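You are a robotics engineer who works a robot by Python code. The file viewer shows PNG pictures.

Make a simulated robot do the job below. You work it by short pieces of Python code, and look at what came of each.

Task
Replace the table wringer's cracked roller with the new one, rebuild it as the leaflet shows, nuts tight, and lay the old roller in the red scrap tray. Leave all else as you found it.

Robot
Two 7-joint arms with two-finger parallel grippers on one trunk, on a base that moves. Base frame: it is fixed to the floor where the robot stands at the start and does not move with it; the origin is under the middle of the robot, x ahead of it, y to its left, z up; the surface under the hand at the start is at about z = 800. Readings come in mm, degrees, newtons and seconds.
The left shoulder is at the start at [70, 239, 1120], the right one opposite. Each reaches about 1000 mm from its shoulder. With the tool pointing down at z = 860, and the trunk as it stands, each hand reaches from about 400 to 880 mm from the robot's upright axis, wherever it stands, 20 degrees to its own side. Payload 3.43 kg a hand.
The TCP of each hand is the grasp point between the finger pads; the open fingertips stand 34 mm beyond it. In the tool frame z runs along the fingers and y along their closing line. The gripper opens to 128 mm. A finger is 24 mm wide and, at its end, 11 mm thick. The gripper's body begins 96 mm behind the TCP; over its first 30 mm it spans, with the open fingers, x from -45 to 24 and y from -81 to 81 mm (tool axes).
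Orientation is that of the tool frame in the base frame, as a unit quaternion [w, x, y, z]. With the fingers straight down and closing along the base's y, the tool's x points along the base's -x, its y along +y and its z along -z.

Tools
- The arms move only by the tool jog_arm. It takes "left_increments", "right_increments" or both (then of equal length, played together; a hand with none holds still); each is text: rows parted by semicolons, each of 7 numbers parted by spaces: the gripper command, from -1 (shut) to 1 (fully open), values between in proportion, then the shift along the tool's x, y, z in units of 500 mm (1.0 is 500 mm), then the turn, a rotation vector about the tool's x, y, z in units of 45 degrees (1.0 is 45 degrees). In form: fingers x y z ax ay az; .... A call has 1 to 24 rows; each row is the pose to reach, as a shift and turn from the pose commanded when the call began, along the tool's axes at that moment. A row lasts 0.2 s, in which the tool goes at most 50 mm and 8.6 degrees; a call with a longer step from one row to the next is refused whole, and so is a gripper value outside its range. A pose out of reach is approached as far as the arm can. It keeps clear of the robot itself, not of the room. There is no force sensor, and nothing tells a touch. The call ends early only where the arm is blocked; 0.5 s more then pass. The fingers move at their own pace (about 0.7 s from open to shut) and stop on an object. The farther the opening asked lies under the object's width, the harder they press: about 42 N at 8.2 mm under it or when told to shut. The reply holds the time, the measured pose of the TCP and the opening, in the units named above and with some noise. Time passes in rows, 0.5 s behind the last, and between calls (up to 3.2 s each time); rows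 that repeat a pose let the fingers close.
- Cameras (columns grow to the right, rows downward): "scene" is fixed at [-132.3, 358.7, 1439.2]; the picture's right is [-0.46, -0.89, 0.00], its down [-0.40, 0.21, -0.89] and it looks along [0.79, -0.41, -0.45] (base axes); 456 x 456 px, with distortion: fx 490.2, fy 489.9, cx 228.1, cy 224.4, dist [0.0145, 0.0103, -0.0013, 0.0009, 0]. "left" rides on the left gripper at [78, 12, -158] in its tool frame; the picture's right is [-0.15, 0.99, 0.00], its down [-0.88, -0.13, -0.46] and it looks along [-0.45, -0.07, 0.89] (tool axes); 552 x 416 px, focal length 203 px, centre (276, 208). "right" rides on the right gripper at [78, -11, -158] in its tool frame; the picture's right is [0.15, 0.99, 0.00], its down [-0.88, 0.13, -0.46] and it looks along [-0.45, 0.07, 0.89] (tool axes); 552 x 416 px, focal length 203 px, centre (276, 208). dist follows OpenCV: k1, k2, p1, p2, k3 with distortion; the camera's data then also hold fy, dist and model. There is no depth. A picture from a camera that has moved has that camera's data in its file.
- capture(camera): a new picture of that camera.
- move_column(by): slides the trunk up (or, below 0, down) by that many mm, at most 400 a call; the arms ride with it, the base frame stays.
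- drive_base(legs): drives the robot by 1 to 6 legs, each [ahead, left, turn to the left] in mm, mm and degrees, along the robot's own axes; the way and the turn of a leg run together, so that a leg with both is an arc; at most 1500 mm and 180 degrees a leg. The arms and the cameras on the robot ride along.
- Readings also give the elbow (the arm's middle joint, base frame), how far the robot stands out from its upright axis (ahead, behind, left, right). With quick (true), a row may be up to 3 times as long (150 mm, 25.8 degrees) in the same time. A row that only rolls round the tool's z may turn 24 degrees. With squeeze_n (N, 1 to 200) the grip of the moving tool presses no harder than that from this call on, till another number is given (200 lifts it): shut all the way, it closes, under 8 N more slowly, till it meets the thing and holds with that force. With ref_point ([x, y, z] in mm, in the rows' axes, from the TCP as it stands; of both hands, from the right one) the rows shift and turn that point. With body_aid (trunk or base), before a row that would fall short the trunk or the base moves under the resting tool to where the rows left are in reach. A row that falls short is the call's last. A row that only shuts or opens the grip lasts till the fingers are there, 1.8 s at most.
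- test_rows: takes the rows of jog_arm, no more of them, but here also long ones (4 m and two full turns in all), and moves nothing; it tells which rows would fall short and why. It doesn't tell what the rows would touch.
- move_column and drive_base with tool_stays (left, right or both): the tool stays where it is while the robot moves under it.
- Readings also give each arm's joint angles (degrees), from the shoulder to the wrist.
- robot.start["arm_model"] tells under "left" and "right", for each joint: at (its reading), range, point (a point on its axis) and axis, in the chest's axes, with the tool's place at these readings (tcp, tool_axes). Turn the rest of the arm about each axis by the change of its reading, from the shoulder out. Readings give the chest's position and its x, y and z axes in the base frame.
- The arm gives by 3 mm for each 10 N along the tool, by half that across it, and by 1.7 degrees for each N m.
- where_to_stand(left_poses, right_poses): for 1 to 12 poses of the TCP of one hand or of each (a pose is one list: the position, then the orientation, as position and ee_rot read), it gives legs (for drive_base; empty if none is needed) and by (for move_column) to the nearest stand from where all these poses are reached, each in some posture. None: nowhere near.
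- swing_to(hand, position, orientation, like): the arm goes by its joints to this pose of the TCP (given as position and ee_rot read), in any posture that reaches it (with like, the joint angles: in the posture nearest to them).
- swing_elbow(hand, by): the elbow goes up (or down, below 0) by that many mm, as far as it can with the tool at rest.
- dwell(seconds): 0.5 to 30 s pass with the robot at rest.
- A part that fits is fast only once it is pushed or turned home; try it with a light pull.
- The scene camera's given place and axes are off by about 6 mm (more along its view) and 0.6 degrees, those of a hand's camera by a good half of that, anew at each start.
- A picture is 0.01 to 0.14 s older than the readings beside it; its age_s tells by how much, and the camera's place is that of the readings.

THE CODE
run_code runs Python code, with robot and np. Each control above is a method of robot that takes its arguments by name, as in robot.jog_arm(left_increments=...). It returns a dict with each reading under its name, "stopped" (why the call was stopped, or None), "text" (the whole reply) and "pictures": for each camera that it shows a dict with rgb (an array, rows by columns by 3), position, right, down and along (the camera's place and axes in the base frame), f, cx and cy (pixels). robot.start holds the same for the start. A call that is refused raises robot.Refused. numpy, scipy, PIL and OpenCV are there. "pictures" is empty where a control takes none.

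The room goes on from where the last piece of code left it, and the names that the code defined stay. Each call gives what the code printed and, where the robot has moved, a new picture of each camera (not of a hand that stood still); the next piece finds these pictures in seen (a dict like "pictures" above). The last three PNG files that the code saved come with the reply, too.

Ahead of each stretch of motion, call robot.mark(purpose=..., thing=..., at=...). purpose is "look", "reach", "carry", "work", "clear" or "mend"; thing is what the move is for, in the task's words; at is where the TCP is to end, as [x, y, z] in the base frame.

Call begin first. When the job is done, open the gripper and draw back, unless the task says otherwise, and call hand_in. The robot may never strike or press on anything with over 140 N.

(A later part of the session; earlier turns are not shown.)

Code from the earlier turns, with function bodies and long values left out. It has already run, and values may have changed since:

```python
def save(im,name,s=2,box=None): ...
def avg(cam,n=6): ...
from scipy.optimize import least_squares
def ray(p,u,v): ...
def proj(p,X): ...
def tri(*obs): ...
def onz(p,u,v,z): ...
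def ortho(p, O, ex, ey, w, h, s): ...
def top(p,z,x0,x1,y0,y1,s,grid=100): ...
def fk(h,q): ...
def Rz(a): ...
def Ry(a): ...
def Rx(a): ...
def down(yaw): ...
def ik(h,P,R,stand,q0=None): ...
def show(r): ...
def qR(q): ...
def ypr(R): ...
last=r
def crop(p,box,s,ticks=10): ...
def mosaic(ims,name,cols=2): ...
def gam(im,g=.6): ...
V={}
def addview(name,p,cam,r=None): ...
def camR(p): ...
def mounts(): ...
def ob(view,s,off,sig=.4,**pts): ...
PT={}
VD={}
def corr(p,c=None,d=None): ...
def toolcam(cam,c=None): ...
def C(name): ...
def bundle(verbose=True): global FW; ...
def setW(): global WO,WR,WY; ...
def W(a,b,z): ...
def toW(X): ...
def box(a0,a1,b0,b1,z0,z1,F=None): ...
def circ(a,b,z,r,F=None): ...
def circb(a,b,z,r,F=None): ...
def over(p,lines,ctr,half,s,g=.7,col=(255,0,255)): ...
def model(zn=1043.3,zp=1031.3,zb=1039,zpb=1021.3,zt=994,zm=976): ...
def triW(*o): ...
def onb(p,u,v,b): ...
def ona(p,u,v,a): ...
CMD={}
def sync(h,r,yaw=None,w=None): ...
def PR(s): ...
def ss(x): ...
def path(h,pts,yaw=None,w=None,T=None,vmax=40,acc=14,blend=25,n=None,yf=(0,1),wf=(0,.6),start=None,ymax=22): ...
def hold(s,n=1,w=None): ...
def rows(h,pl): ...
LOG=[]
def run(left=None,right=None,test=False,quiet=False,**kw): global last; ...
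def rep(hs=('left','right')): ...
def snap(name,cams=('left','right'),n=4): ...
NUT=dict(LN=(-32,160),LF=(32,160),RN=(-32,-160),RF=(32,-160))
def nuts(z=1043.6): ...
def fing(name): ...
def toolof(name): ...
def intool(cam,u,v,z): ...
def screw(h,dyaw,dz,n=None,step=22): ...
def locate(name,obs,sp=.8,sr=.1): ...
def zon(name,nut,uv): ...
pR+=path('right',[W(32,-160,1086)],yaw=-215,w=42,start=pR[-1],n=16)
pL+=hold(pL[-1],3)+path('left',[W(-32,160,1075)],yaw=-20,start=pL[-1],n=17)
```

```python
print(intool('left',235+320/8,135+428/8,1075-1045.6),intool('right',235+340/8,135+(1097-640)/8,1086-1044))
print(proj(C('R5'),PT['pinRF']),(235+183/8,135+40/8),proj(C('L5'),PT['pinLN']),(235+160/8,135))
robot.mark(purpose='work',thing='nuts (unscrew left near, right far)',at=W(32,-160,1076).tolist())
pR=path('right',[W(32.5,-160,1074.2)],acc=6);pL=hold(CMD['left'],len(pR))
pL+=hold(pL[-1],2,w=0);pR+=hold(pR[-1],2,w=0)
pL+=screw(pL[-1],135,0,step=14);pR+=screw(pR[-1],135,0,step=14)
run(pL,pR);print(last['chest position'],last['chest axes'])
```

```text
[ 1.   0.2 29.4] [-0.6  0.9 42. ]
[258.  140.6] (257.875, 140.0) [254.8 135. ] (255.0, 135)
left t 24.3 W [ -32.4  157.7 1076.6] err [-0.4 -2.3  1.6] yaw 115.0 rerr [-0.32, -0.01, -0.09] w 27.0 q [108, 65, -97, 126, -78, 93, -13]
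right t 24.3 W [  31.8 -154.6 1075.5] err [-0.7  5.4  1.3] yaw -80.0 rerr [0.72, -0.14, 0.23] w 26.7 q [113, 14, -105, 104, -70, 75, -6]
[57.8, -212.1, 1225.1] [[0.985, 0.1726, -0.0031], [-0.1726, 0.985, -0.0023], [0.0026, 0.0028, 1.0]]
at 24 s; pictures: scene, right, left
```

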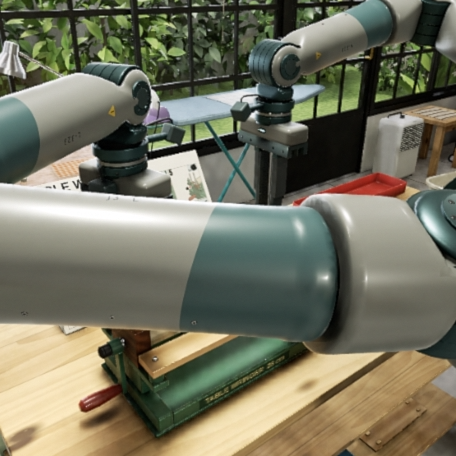

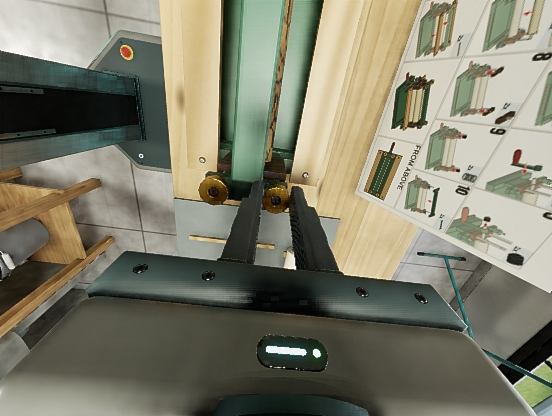

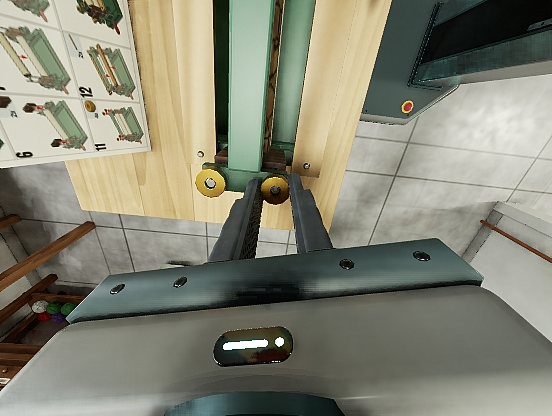

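```python
snap('6',n=8)
mosaic([gam(crop(V['L6'],(185,145,325,215),10),.7),gam(crop(V['R6'],(185,145,325,215),10),.7)],'d.png',1)
```

```text
at 24 s; pictures: d.png
```

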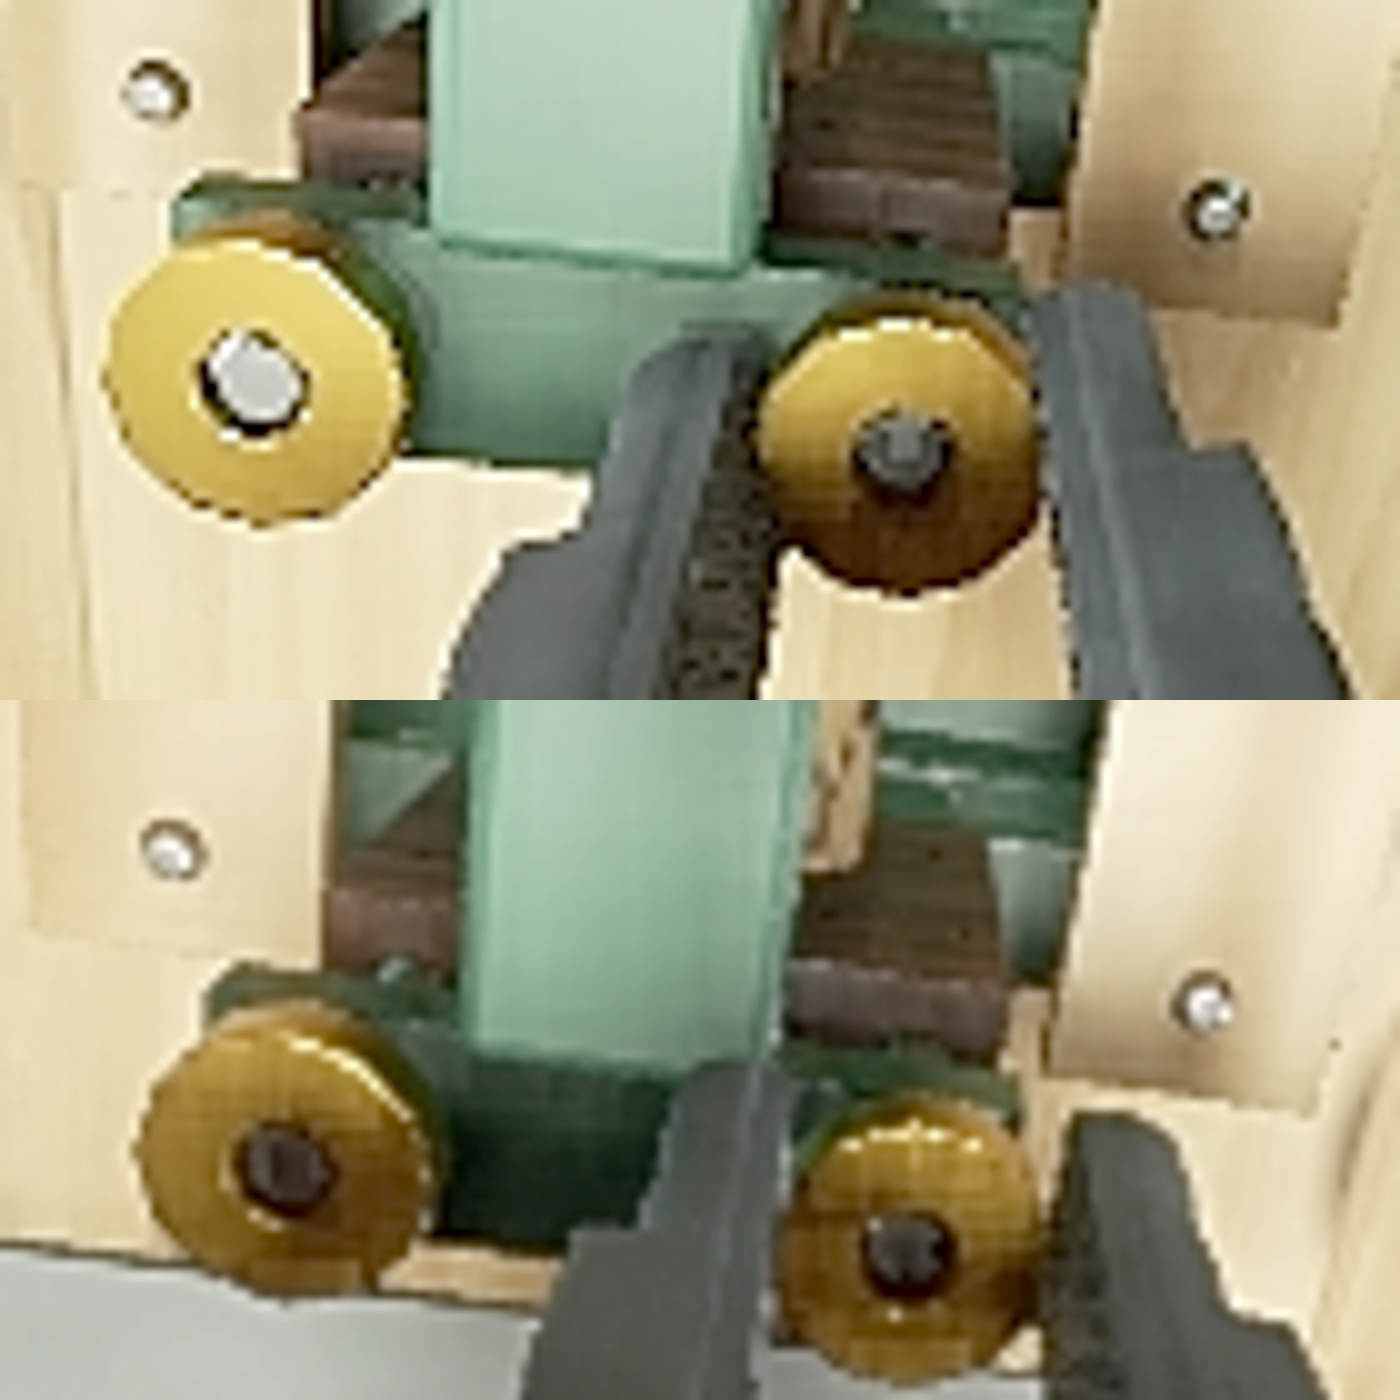

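```python
def px(o,s,u,v): return np.array([o[0]+u/s,o[1]+v/s])
o=(185,145)
locate('L6',[('LF',px(o,10,254,383)),('pinLF',px(o,10,156,93)),('pinLN',px(o,10,1217,211))]);print(zon('L6','LN',px(o,10,902,460)))
locate('R6',[('RN',px(o,10,284,467)),('pinRN',px(o,10,173,150)),('pinRF',px(o,10,1204,303))]);print(zon('R6','RF',px(o,10,908,553)))
o2=(235,155)
locate('L4',[('LF',px(o2,10,1052,392)),('pinLF',px(o2,10,1152,108)),('pinLN',px(o2,10,100,110))]);print(zon('L4','LN',px(o2,10,415,402)))
o2=(235,150)
locate('R3',[('RN',px(o2,10,1030,572)),('pinRN',px(o2,10,1120,297)),('pinRF',px(o2,10,102,117)),('RF',px(o2,10,418,462))])
print(intool('left',*px(o,10,902,460),29.5),intool('right',*px(o,10,908,553),30))
for n,c in(('L6',[(432,240),(745,275)]),('R6',[(470,355)])):
    for u,v in c: print(n,onb(C(n),*px(o,10,u,v),146 if n[0]=='L' else -146))
```

```text
L6 d [0.47, -2.45, -0.42, -0.19, -0.01, -0.04] res [-0.1 -0.1  0.  -0.3  0.1 -0.1] tool [ -31.7  158.3 1076. ]
(np.float64(1045.7), array([-0.1, -0. ]))
R6 d [0.18, 0.55, -0.45, 0.05, -0.0, 0.02] res [ 0.1 -0.   0.1  0.  -0.1 -0.1] tool [  31.9 -154.6 1075.6]
(np.float64(1043.2), array([ 0.2, -0. ]))
L4 d [0.99, -0.36, 0.01, -0.04, -0.09, 0.01] res [-0.  -0.1  0.1  0.2  0.2  0.1] tool [ -33.7  166.4 1075.8]
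(np.float64(1045.1), array([-0.,  0.]))
R3 d [1.14, 0.88, -0.2, -0.02, -0.02, 0.0] res [-0.2 -0.4  0.1 -0.1  0.4 -0.3 -0.4  0.6] tool [  31.7 -160.  1071.4]
[-1.7 -0.  29.5] [-4.8 -0.3 30. ]
L6 [  16.2  146.  1035.9]
L6 [ -14.8  146.  1036.1]
R6 [ -14.4 -146.  1041.6]
at 24 s; pictures: none, as the robot has not moved
```

```python
def mod2(zb=1036.1,zp=1029):
    M=nuts(1043.1)+box(-15,15,-146,146,1021,zb)
    for sb in(-1,1): M+=box(-44,44,160*sb-12,160*sb+12,zp-10,zp)
    return M
mosaic([over(C('R6'),mod2(),(250,187),(55,32),12,.55),over(C('R4'),mod2(),(290,180),(55,35),12,.55)],'d.png',1)
```

```text
box (195, 155, 305, 219) s 12
box (235, 145, 345, 215) s 12
at 24 s; pictures: d.png
```

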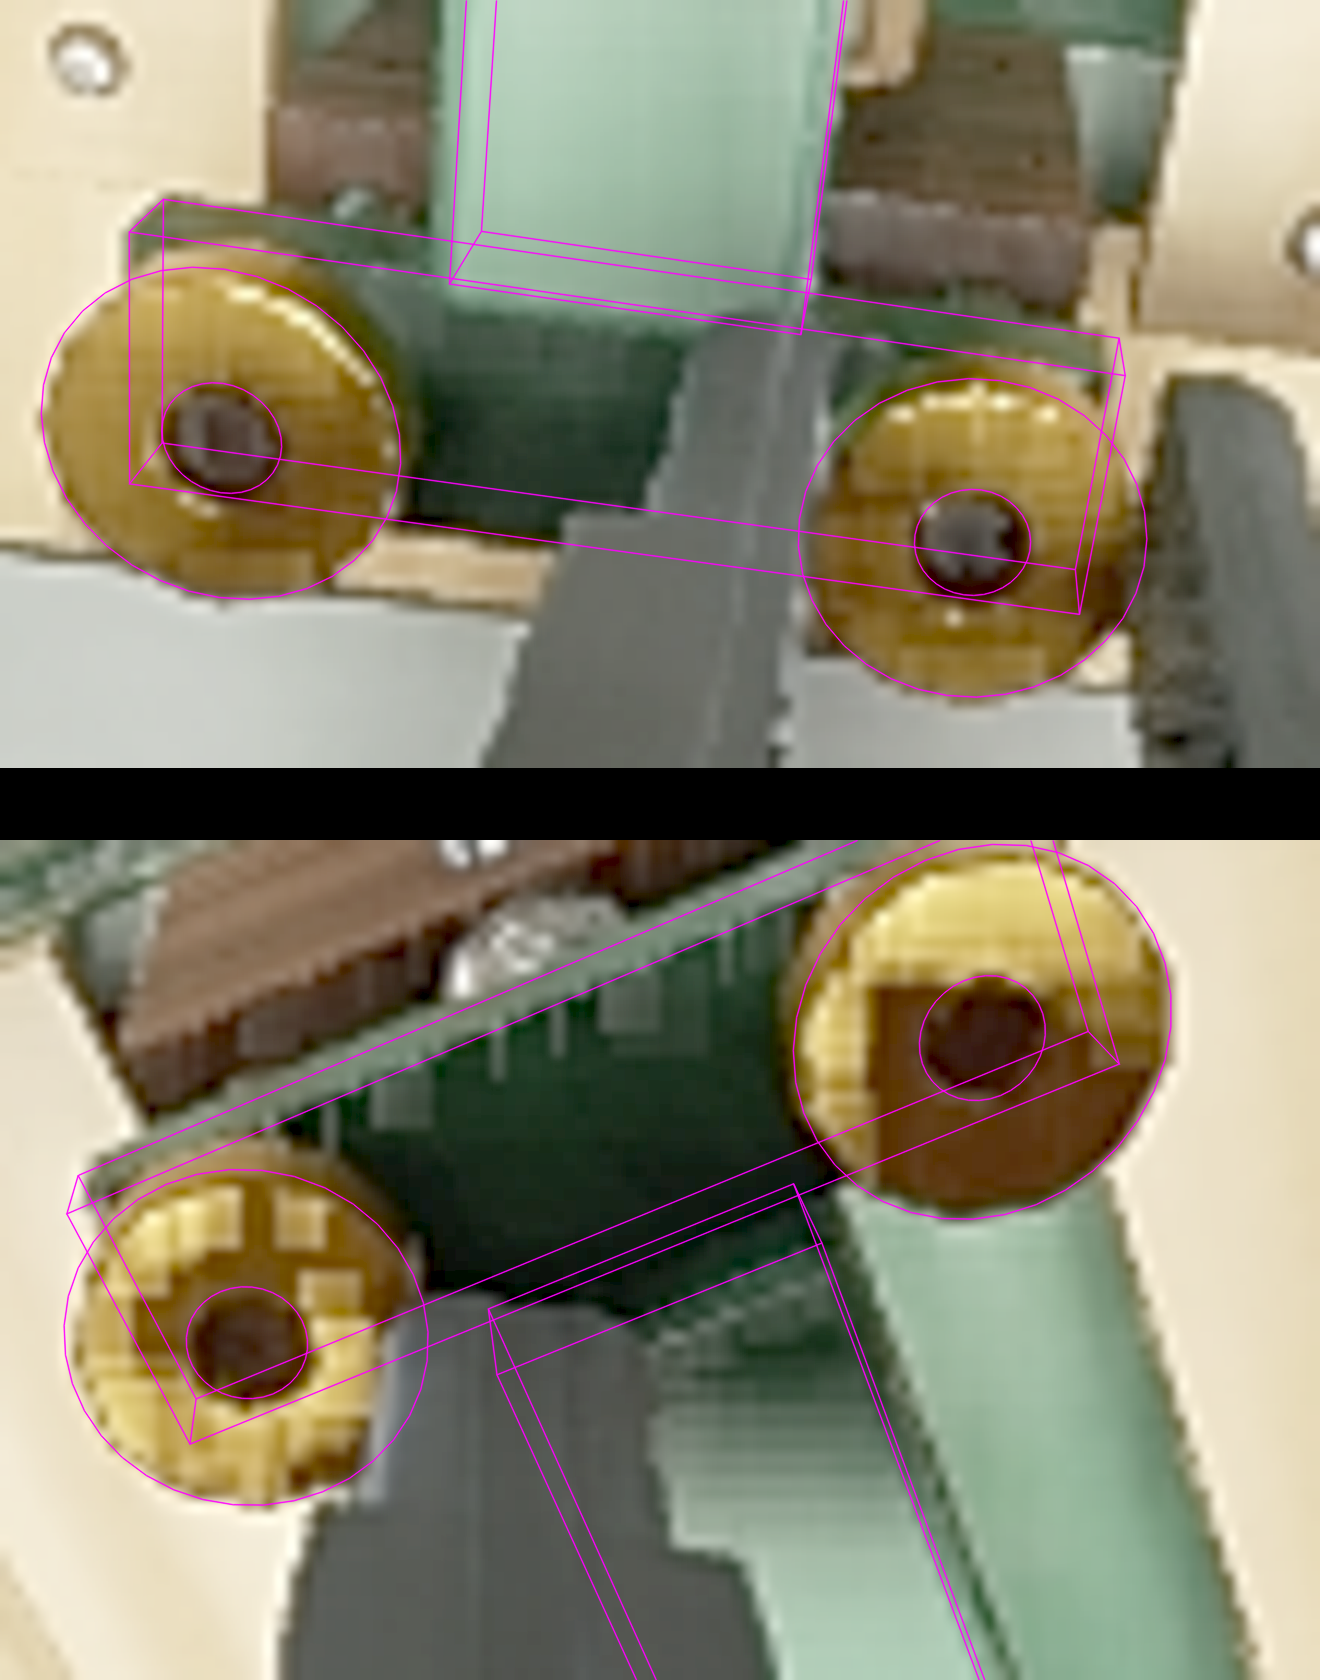

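```python
robot.mark(purpose='work',thing='nuts (break right far loose, unscrew left near)',at=W(32,-160,1067.5).tolist())
pR=hold(CMD['right'],1,w=40);pR+=path('right',[W(32.3,-160,1074)],yaw=-66,start=pR[-1],n=2);pR+=path('right',[W(32.3,-160,1067)],start=pR[-1],n=2)
pL=hold(CMD['left'],2,w=40);pL+=path('left',[W(-32,160,1073.5)],start=pL[-1],n=3)
pL+=hold(pL[-1],2,w=0);pR+=hold(pR[-1],2,w=0)
run(pL,pR);snap('7')
run(screw('left',165,1,n=12),screw('right',80,0,n=12));snap('8');print(last['chest position'],last['chest axes'])
mosaic([gam(crop(V[k],(245,165,305,220),11),.7) for k in('L7','L8','R7','R8')],'d.png',2)
```

```text
left t 26.7 W [ -33.2  159.8 1072. ] err [-1.2 -0.2 -1.5] yaw 115.0 rerr [-0.01, 0.32, 0.0] w 27.0 q [108, 64, -97, 126, -78, 93, -13]
right t 26.7 W [  30.5 -159.5 1067.1] err [-1.8  0.5  0.1] yaw -66.0 rerr [-0.26, 0.4, -0.17] w 28.3 q [111, 14, -104, 104, -72, 77, -19]
left t 29.6 W [ -34.3  154.3 1075.4] err [-2.3 -5.7  0.9] yaw 280.0 rerr [-1.06, 0.01, -0.27] w 27.0 q [116, 64, -106, 126, -76, 88, 150]
right t 29.6 W [  30.1 -159.9 1067.4] err [-2.2  0.1  0.4] yaw 14.0 rerr [-0.11, 0.12, 0.01] w 28.4 q [106, 15, -97, 104, -76, 84, -97]
[57.9, -214.1, 1224.5] [[0.985, 0.1724, -0.0027], [-0.1724, 0.985, 0.0003], [0.0027, 0.0001, 1.0]]
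at 30 s; pictures: scene, right, left, d.png
```

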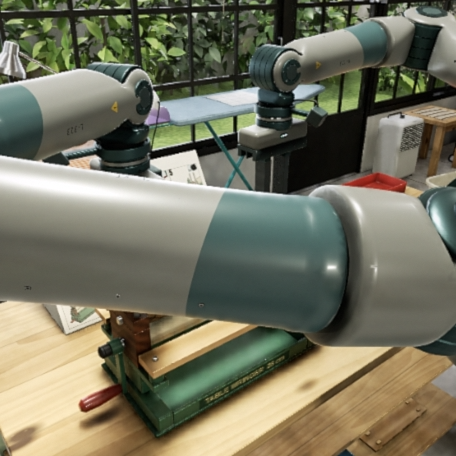

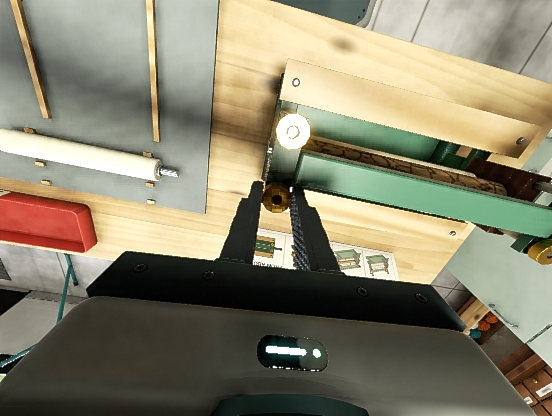

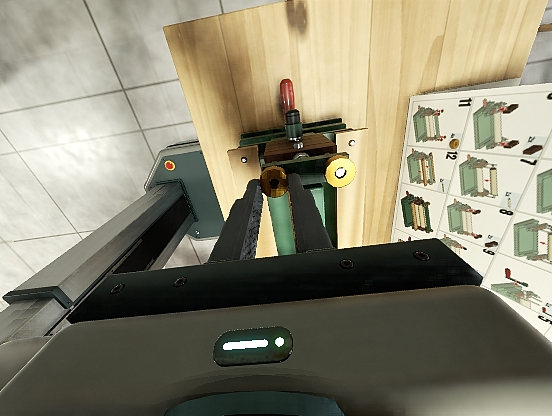

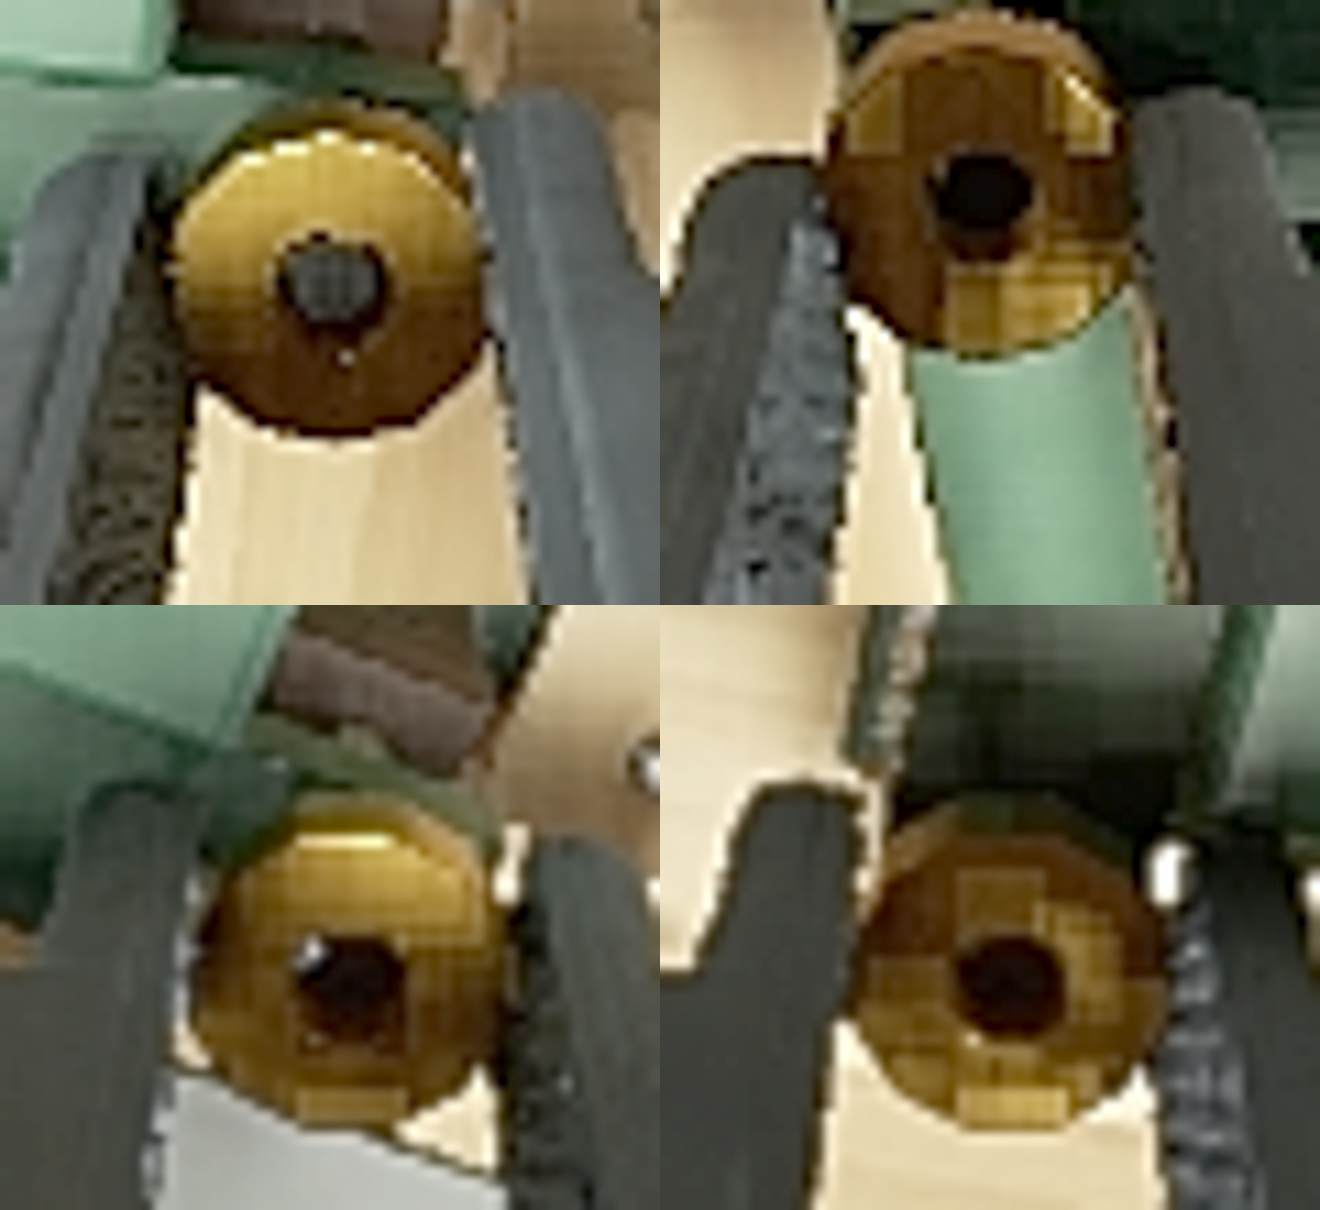

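```python
snap('8',n=10)
mosaic([gam(crop(V['L8'],(230,135,370,205),10),.7),gam(crop(V['R8'],(240,72,320,217),6),.7)],'d.png',1)
mosaic([gam(crop(V['R8'],(440,120,552,275),9),.7)],'e.png',1)
```

```text
at 30 s; pictures: d.png, e.png
```

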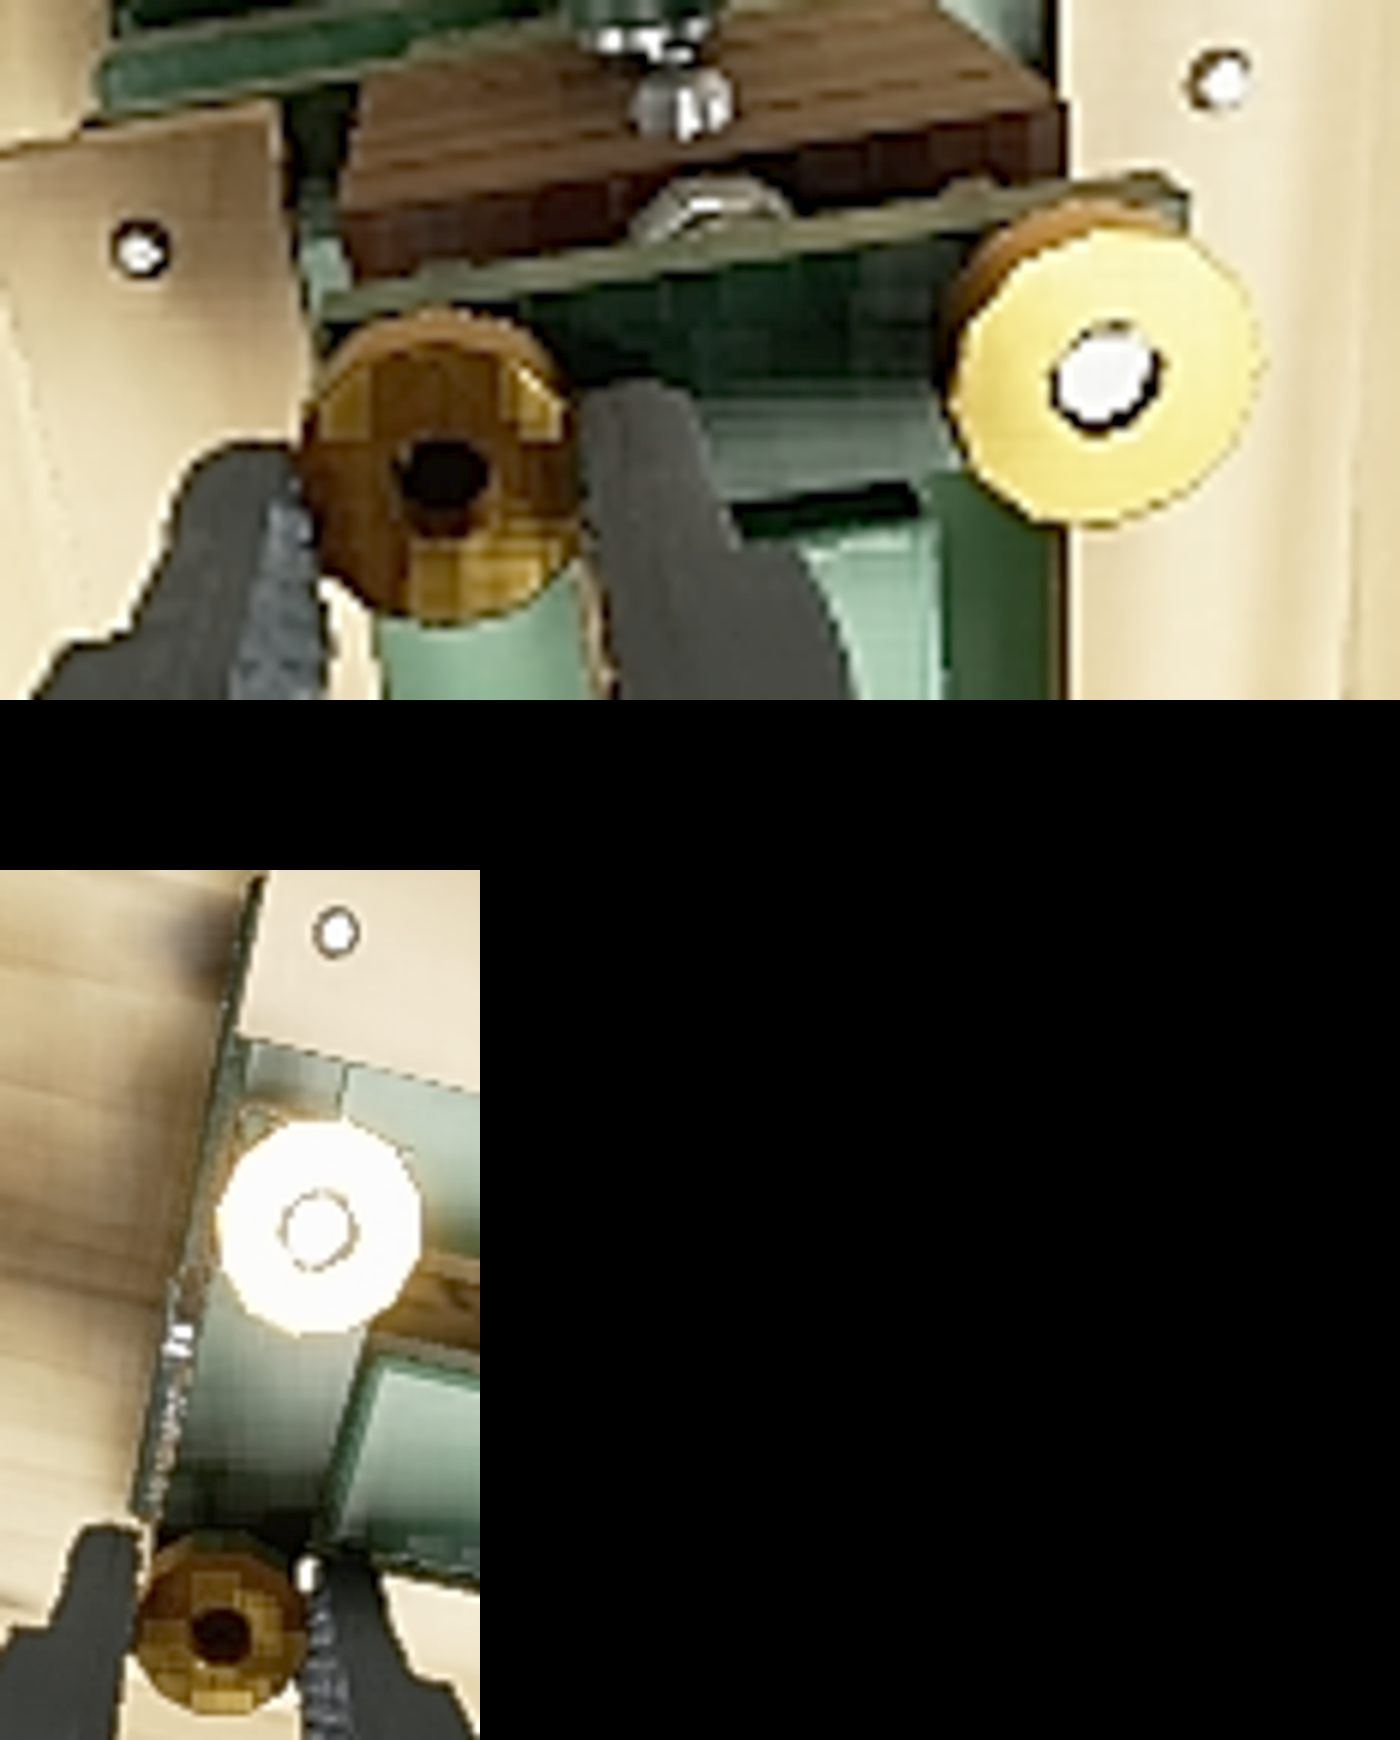

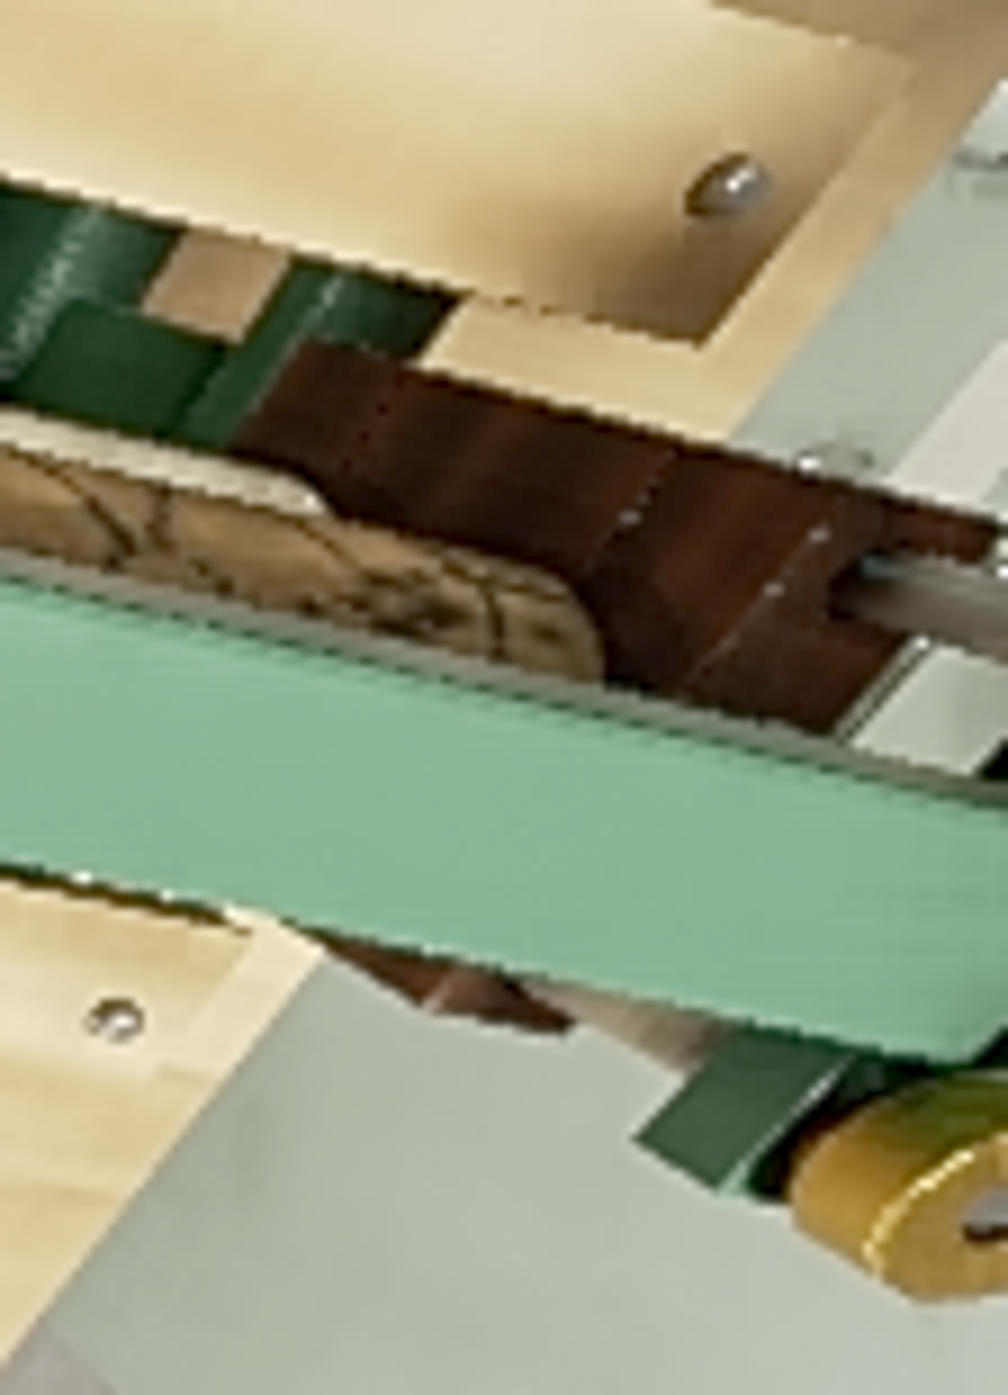

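```python
o=(230,135)
locate('L8',[('LF',px(o,10,1106,381)),('pinLF',px(o,10,1220,80)),('pinLN',px(o,10,140,250))]);print(zon('L8','LN',px(o,10,443,486)))
o=(240,72)
locate('R8',[('RN',px(o,6,319,359)),('pinRN',px(o,6,337,62)),('pinLN',px((440,120),9,728,185)),('pinLF',px((440,120),9,115,1020))]);print(zon('R8','RF',px(o,6,221,764)))
def fingerlines(name,th=11):
    p,R=toolof(name);ho=V[name]['w']/2;L=[]
    for s in(-1,1): L.append(np.array([p+R@[x,s*y,34] for x,y in((11.5,ho),(-11.5,ho),(-11.5,ho+th),(11.5,ho+th),(11.5,ho))]))
    return L
for n in('L8','R6','R4'): print(n,[toW(l[:4]).round(1).tolist() for l in fingerlines(n)])
mosaic([over(C('L8'),mod2()+fingerlines('L8'),(295,185),(55,32),12,.55),over(C('L6'),mod2()+fingerlines('L6'),(250,180),(55,32),12,.55)],'d.png',1)
```

```text
L8 d [2.35, 0.41, -0.44, -0.06, -0.19, 0.01] res [ 0.1 -0.5  0.1  0.6  0.3 -0. ] tool [ -32.6  154.9 1077. ]
(np.float64(1046.8), array([0.3, 0. ]))
R8 d [-0.58, -0.83, 0.37, 0.02, 0.01, 0.02] res [-0.  -0.2 -0.2  0.   0.   0.1  0.1  0. ] tool [  31.4 -160.1 1067.1]
(np.float64(1043.6), array([ 0., -0.]))
L8 [[[-46.1, 165.7, 1042.7], [-46.1, 142.7, 1043.2], [-57.1, 142.7, 1043.2], [-57.1, 165.7, 1042.7]], [[-19.1, 165.6, 1042.7], [-19.1, 142.6, 1043.2], [-8.1, 142.6, 1043.2], [-8.1, 165.6, 1042.8]]]
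R6 [[[18.4, -142.7, 1041.8], [18.6, -165.7, 1041.5], [7.6, -165.8, 1041.5], [7.4, -142.8, 1041.8]], [[45.1, -142.6, 1041.8], [45.3, -165.6, 1041.5], [56.3, -165.5, 1041.5], [56.1, -142.5, 1041.8]]]
R4 [[[10.2, -153.0, 1041.4], [22.1, -133.3, 1041.9], [31.5, -138.9, 1041.3], [19.6, -158.6, 1040.8]], [[10.2, -153.0, 1041.4], [22.1, -133.3, 1041.9], [12.6, -127.6, 1042.5], [0.8, -147.3, 1042.0]]]
box (240, 153, 350, 217) s 12
box (195, 148, 305, 212) s 12
at 30 s; pictures: d.png
```

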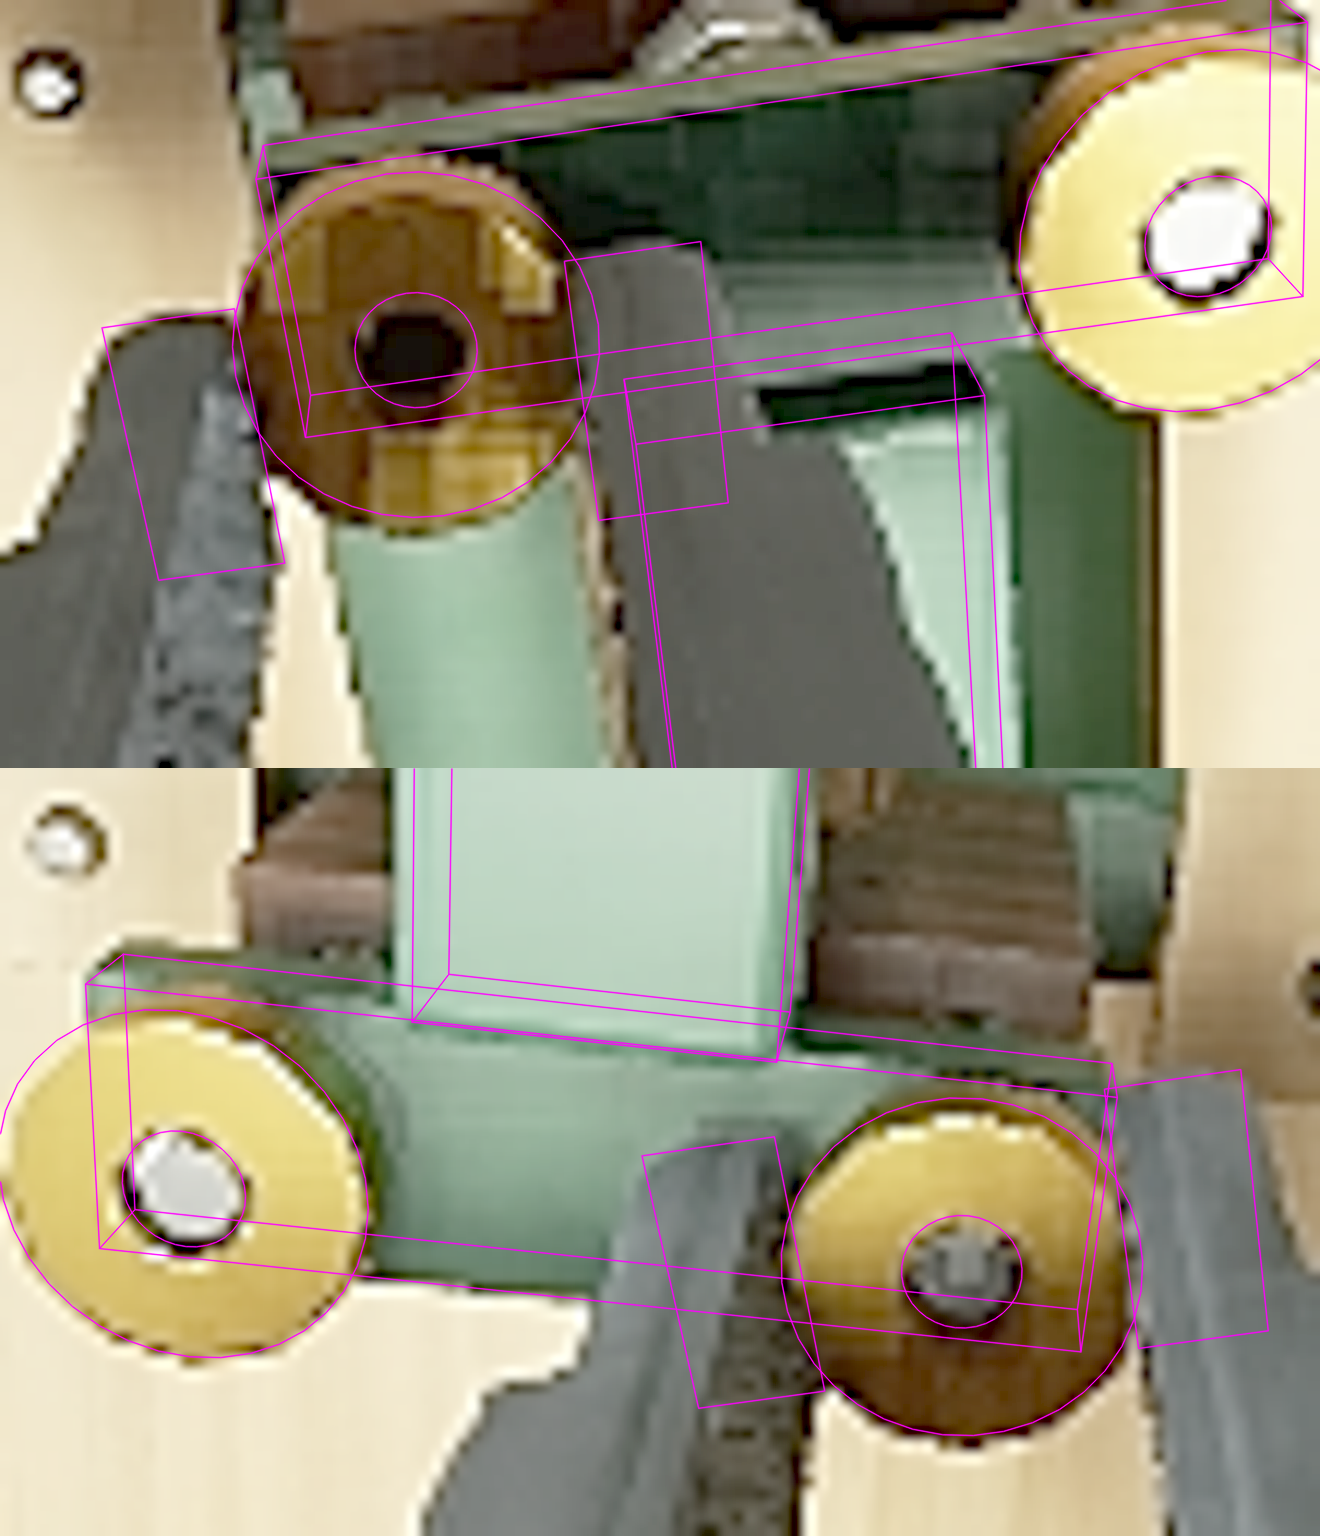

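```python
TURN=dict(LN=626,RF=80,LF=0,RN=0)
def rewind(h,nut,yaw,zg,zup=1075,w=40,start=None):
    s=start or CMD[h];a,b=NUT[nut]
    pl=hold(s,1,w=w)
    zt=max(zup,zg)
    if s['p'][2]<1070: pl+=path(h,[W(a,b,zt)],start=pl[-1],n=2)
    q=screw(pl[-1],yaw-s['yaw'],0,step=23.5);z0=pl[-1]['p'][2]
    for i,x in enumerate(q):
        x['p']=W(a,b,np.interp(i,[-1,1,len(q)-3,len(q)-1],[z0,zt,zt,zg]))
    return pl+q
def pad(*pls):
    n=max(len(p) for p in pls);return [p+hold(p[-1],n-len(p)) for p in pls]
robot.mark(purpose='work',thing='nuts (unscrew left near, right far)',at=W(32,-160,1073.5).tolist())
pL,pR=pad(rewind('left','LN',-28,1072.5),rewind('right','RF',-232,1072))
run(pL+hold(pL[-1],1,w=25.5),pR+hold(pR[-1],1,w=25.5))
run(screw('left',305,1.7,step=20),screw('right',300,1.7,n=18));snap('9');print(last['chest axes'])
TURN['LN']+=305;TURN['RF']+=300
mosaic([gam(crop(V['L9'],(230,135,370,215),9),.7),gam(crop(V['R9'],(220,115,360,215),9),.7)],'d.png',1)
```

```text
left t 34.2 W [ -32.   159.5 1073. ] err [-0.  -0.5  0.5] yaw -28.0 rerr [-0.15, -0.06, -0.02] w 28.4 q [101, 65, -90, 127, -80, 95, -156]
right t 34.2 W [  31.1 -159.  1072.5] err [-0.9  1.   0.5] yaw -232.0 rerr [-0.19, 0.13, 0.05] w 28.4 q [129, 5, -128, 104, -52, 55, 134]
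left t 38.4 W [ -33.2  154.  1076. ] err [-1.2 -6.   1.8] yaw 277.0 rerr [-0.14, 0.18, 0.13] w 27.4 q [111, 64, -102, 126, -78, 90, 148]
right t 38.4 W [  25.6 -168.1 1076. ] err [-6.4 -8.1  2.3] yaw 68.0 rerr [-1.22, 1.34, 0.3] w 29.1 q [102, 15, -92, 104, -78, 90, -151]
[[0.9851, 0.172, -0.0002], [-0.172, 0.9851, 0.0027], [0.0007, -0.0027, 1.0]]
at 38 s; pictures: scene, right, d.png
```

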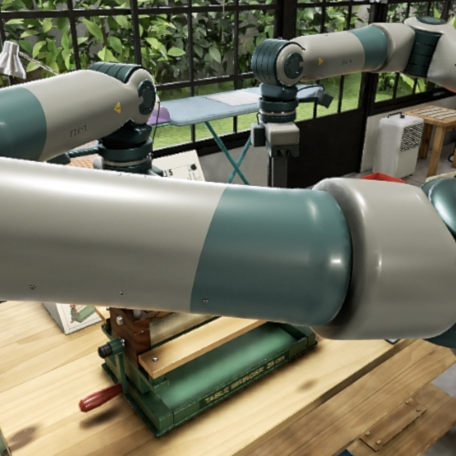

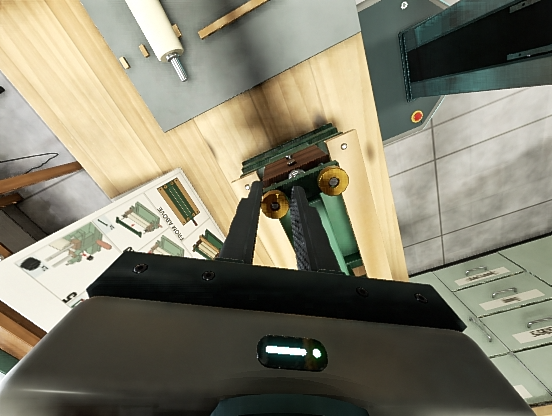

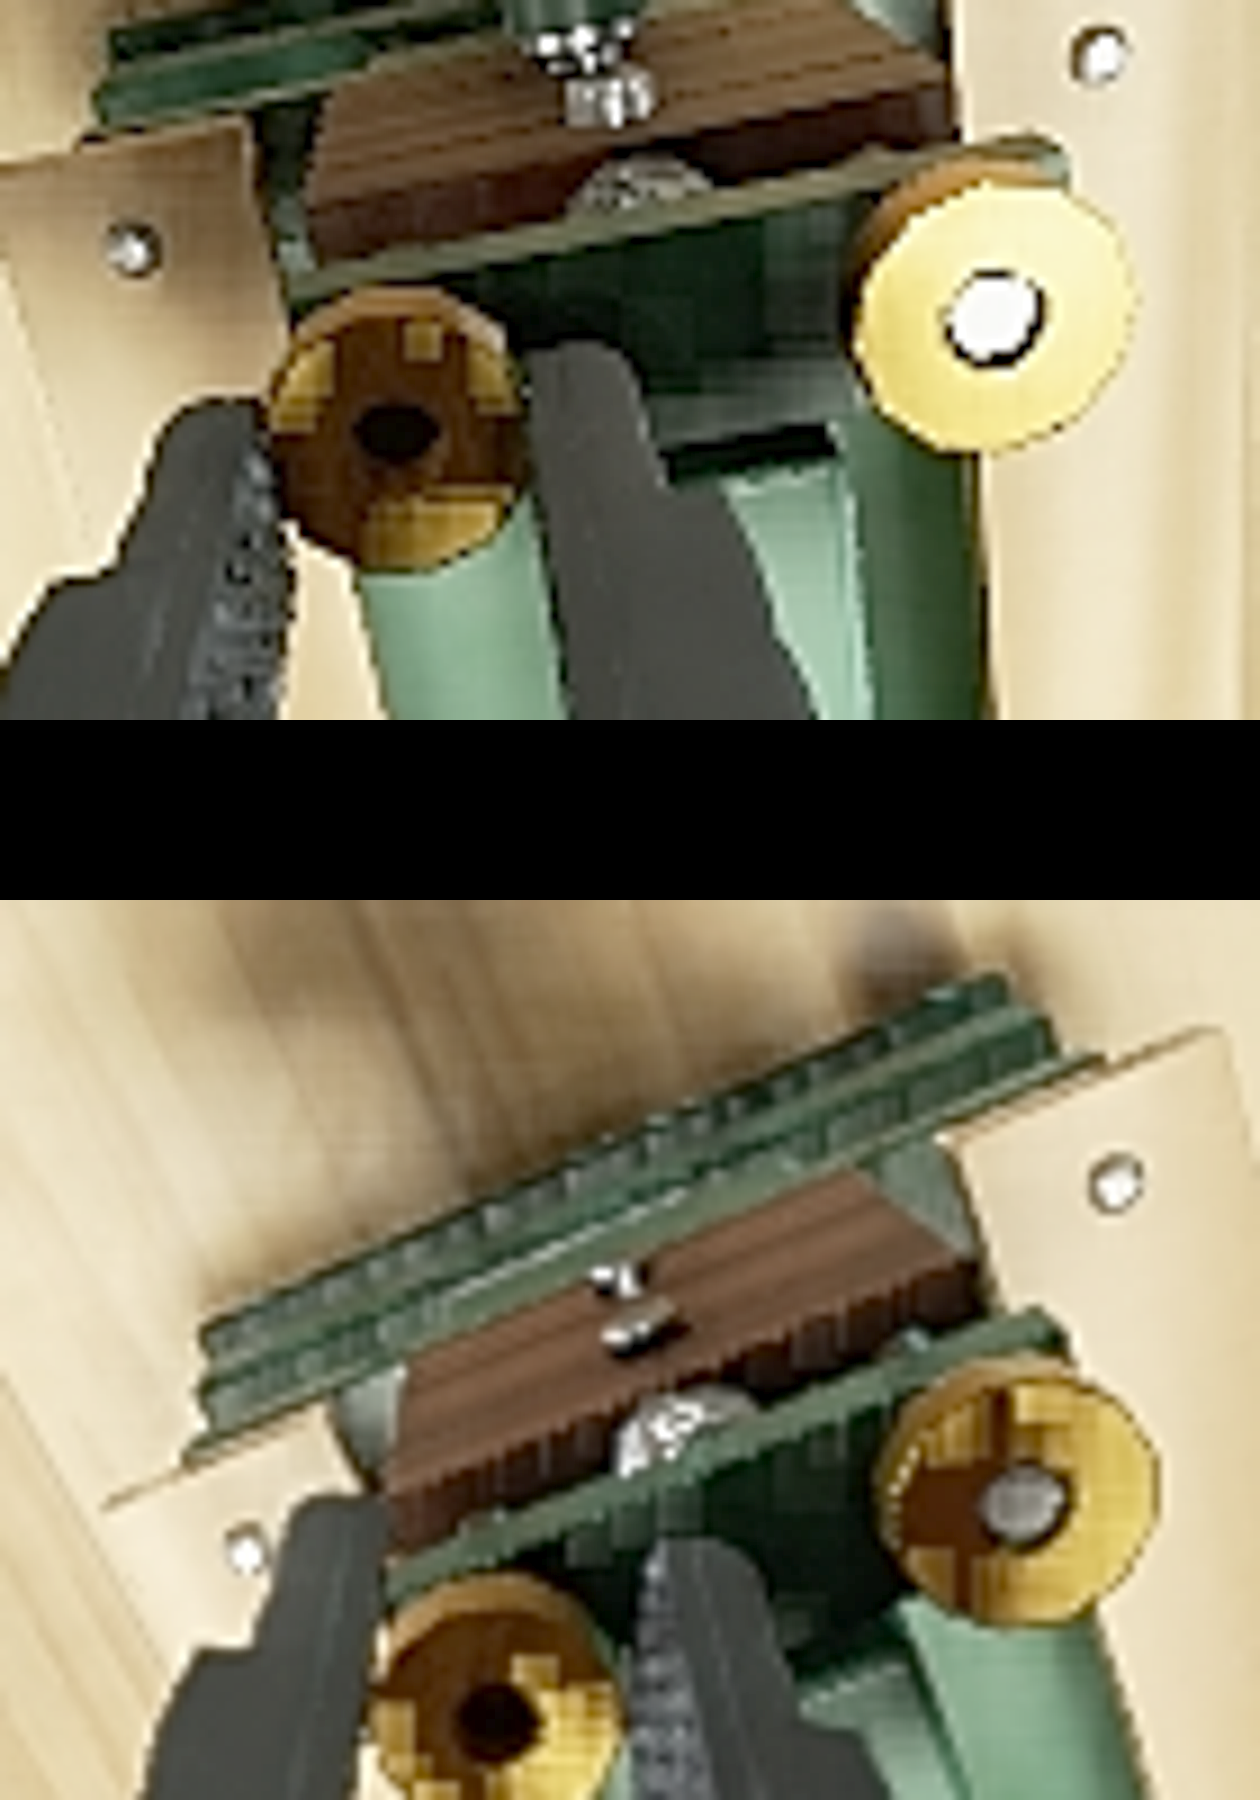

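```python
o=(230,135)
locate('L9',[('LF',px(o,9,995,318)),('pinLF',px(o,9,1100,57)),('pinLN',px(o,9,133,250))]);print(zon('L9','LN',px(o,9,398,445)))
o=(220,115)
locate('R9',[('RN',px(o,9,1025,603)),('pinRN',px(o,9,1116,283)),('pinRF',px(o,9,246,651))]);print(zon('R9','RF',px(o,9,497,828)))
snap('9',n=10)
mosaic([gam(crop(V[k],(252,160,302,230),10),.6) for k in('L4','L8','L9','R3','R8','R9')],'d.png',3)
print(LOG[-1])
```

```text
L9 d [2.02, 0.36, 0.26, -0.01, -0.14, 0.04] res [ 0.1 -0.1  0.1  0.1  0.1  0.1] tool [ -32.6  154.6 1075.9]
(np.float64(1047.6), array([0.2, 0. ]))
R9 d [0.38, 0.73, -0.18, 0.0, 0.04, -0.03] res [-0.2  0.3  0.1 -0.1  0.2 -0.2] tool [  25.9 -169.3 1075.3]
(np.float64(1046.0), array([-0.6,  0. ]))
clock: 38.4
left_position: [455.3, 188.7, 1076.0]
left_ee_rot: [0.0, 0.662, 0.75, -0.002]
left_grip_width: 27.4
left_joint angles: [111.2, 64.3, -102.4, 126.3, -78.4, 89.9, 148.2]
left_elbow: [215.5, 432.8, 1305.5]
right_position: [569.1, -118.3, 1076.0]
right_ee_rot: [-0.015, -0.561, 0.827, -0.005]
right_grip_width: 29.1
right_joint angles: [101.9, 15.3, -92.5, 103.5, -77.5, 89.5, -150.7]
right_elbow: [588.7, -448.5, 1316.5]
left joints allow a turn about the tool's z of: [320.0, -20.0]
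right joints allow a turn about the tool's z of: [360.0, -20.0]
trunk travel left (down, up): [-711.0, 229.0]
robot x, y, heading: [55.2, -215.4, 9.7]
stands out: [595.0, 299.0, 684.0, 382.0]
chest position: [56.4, -218.5, 1232.9]
chest axes: [[0.9851, 0.172, -0.0002], [-0.172, 0.9851, 0.0027], [0.0007, -0.0027, 1.0]]
at 38 s; pictures: d.png
```

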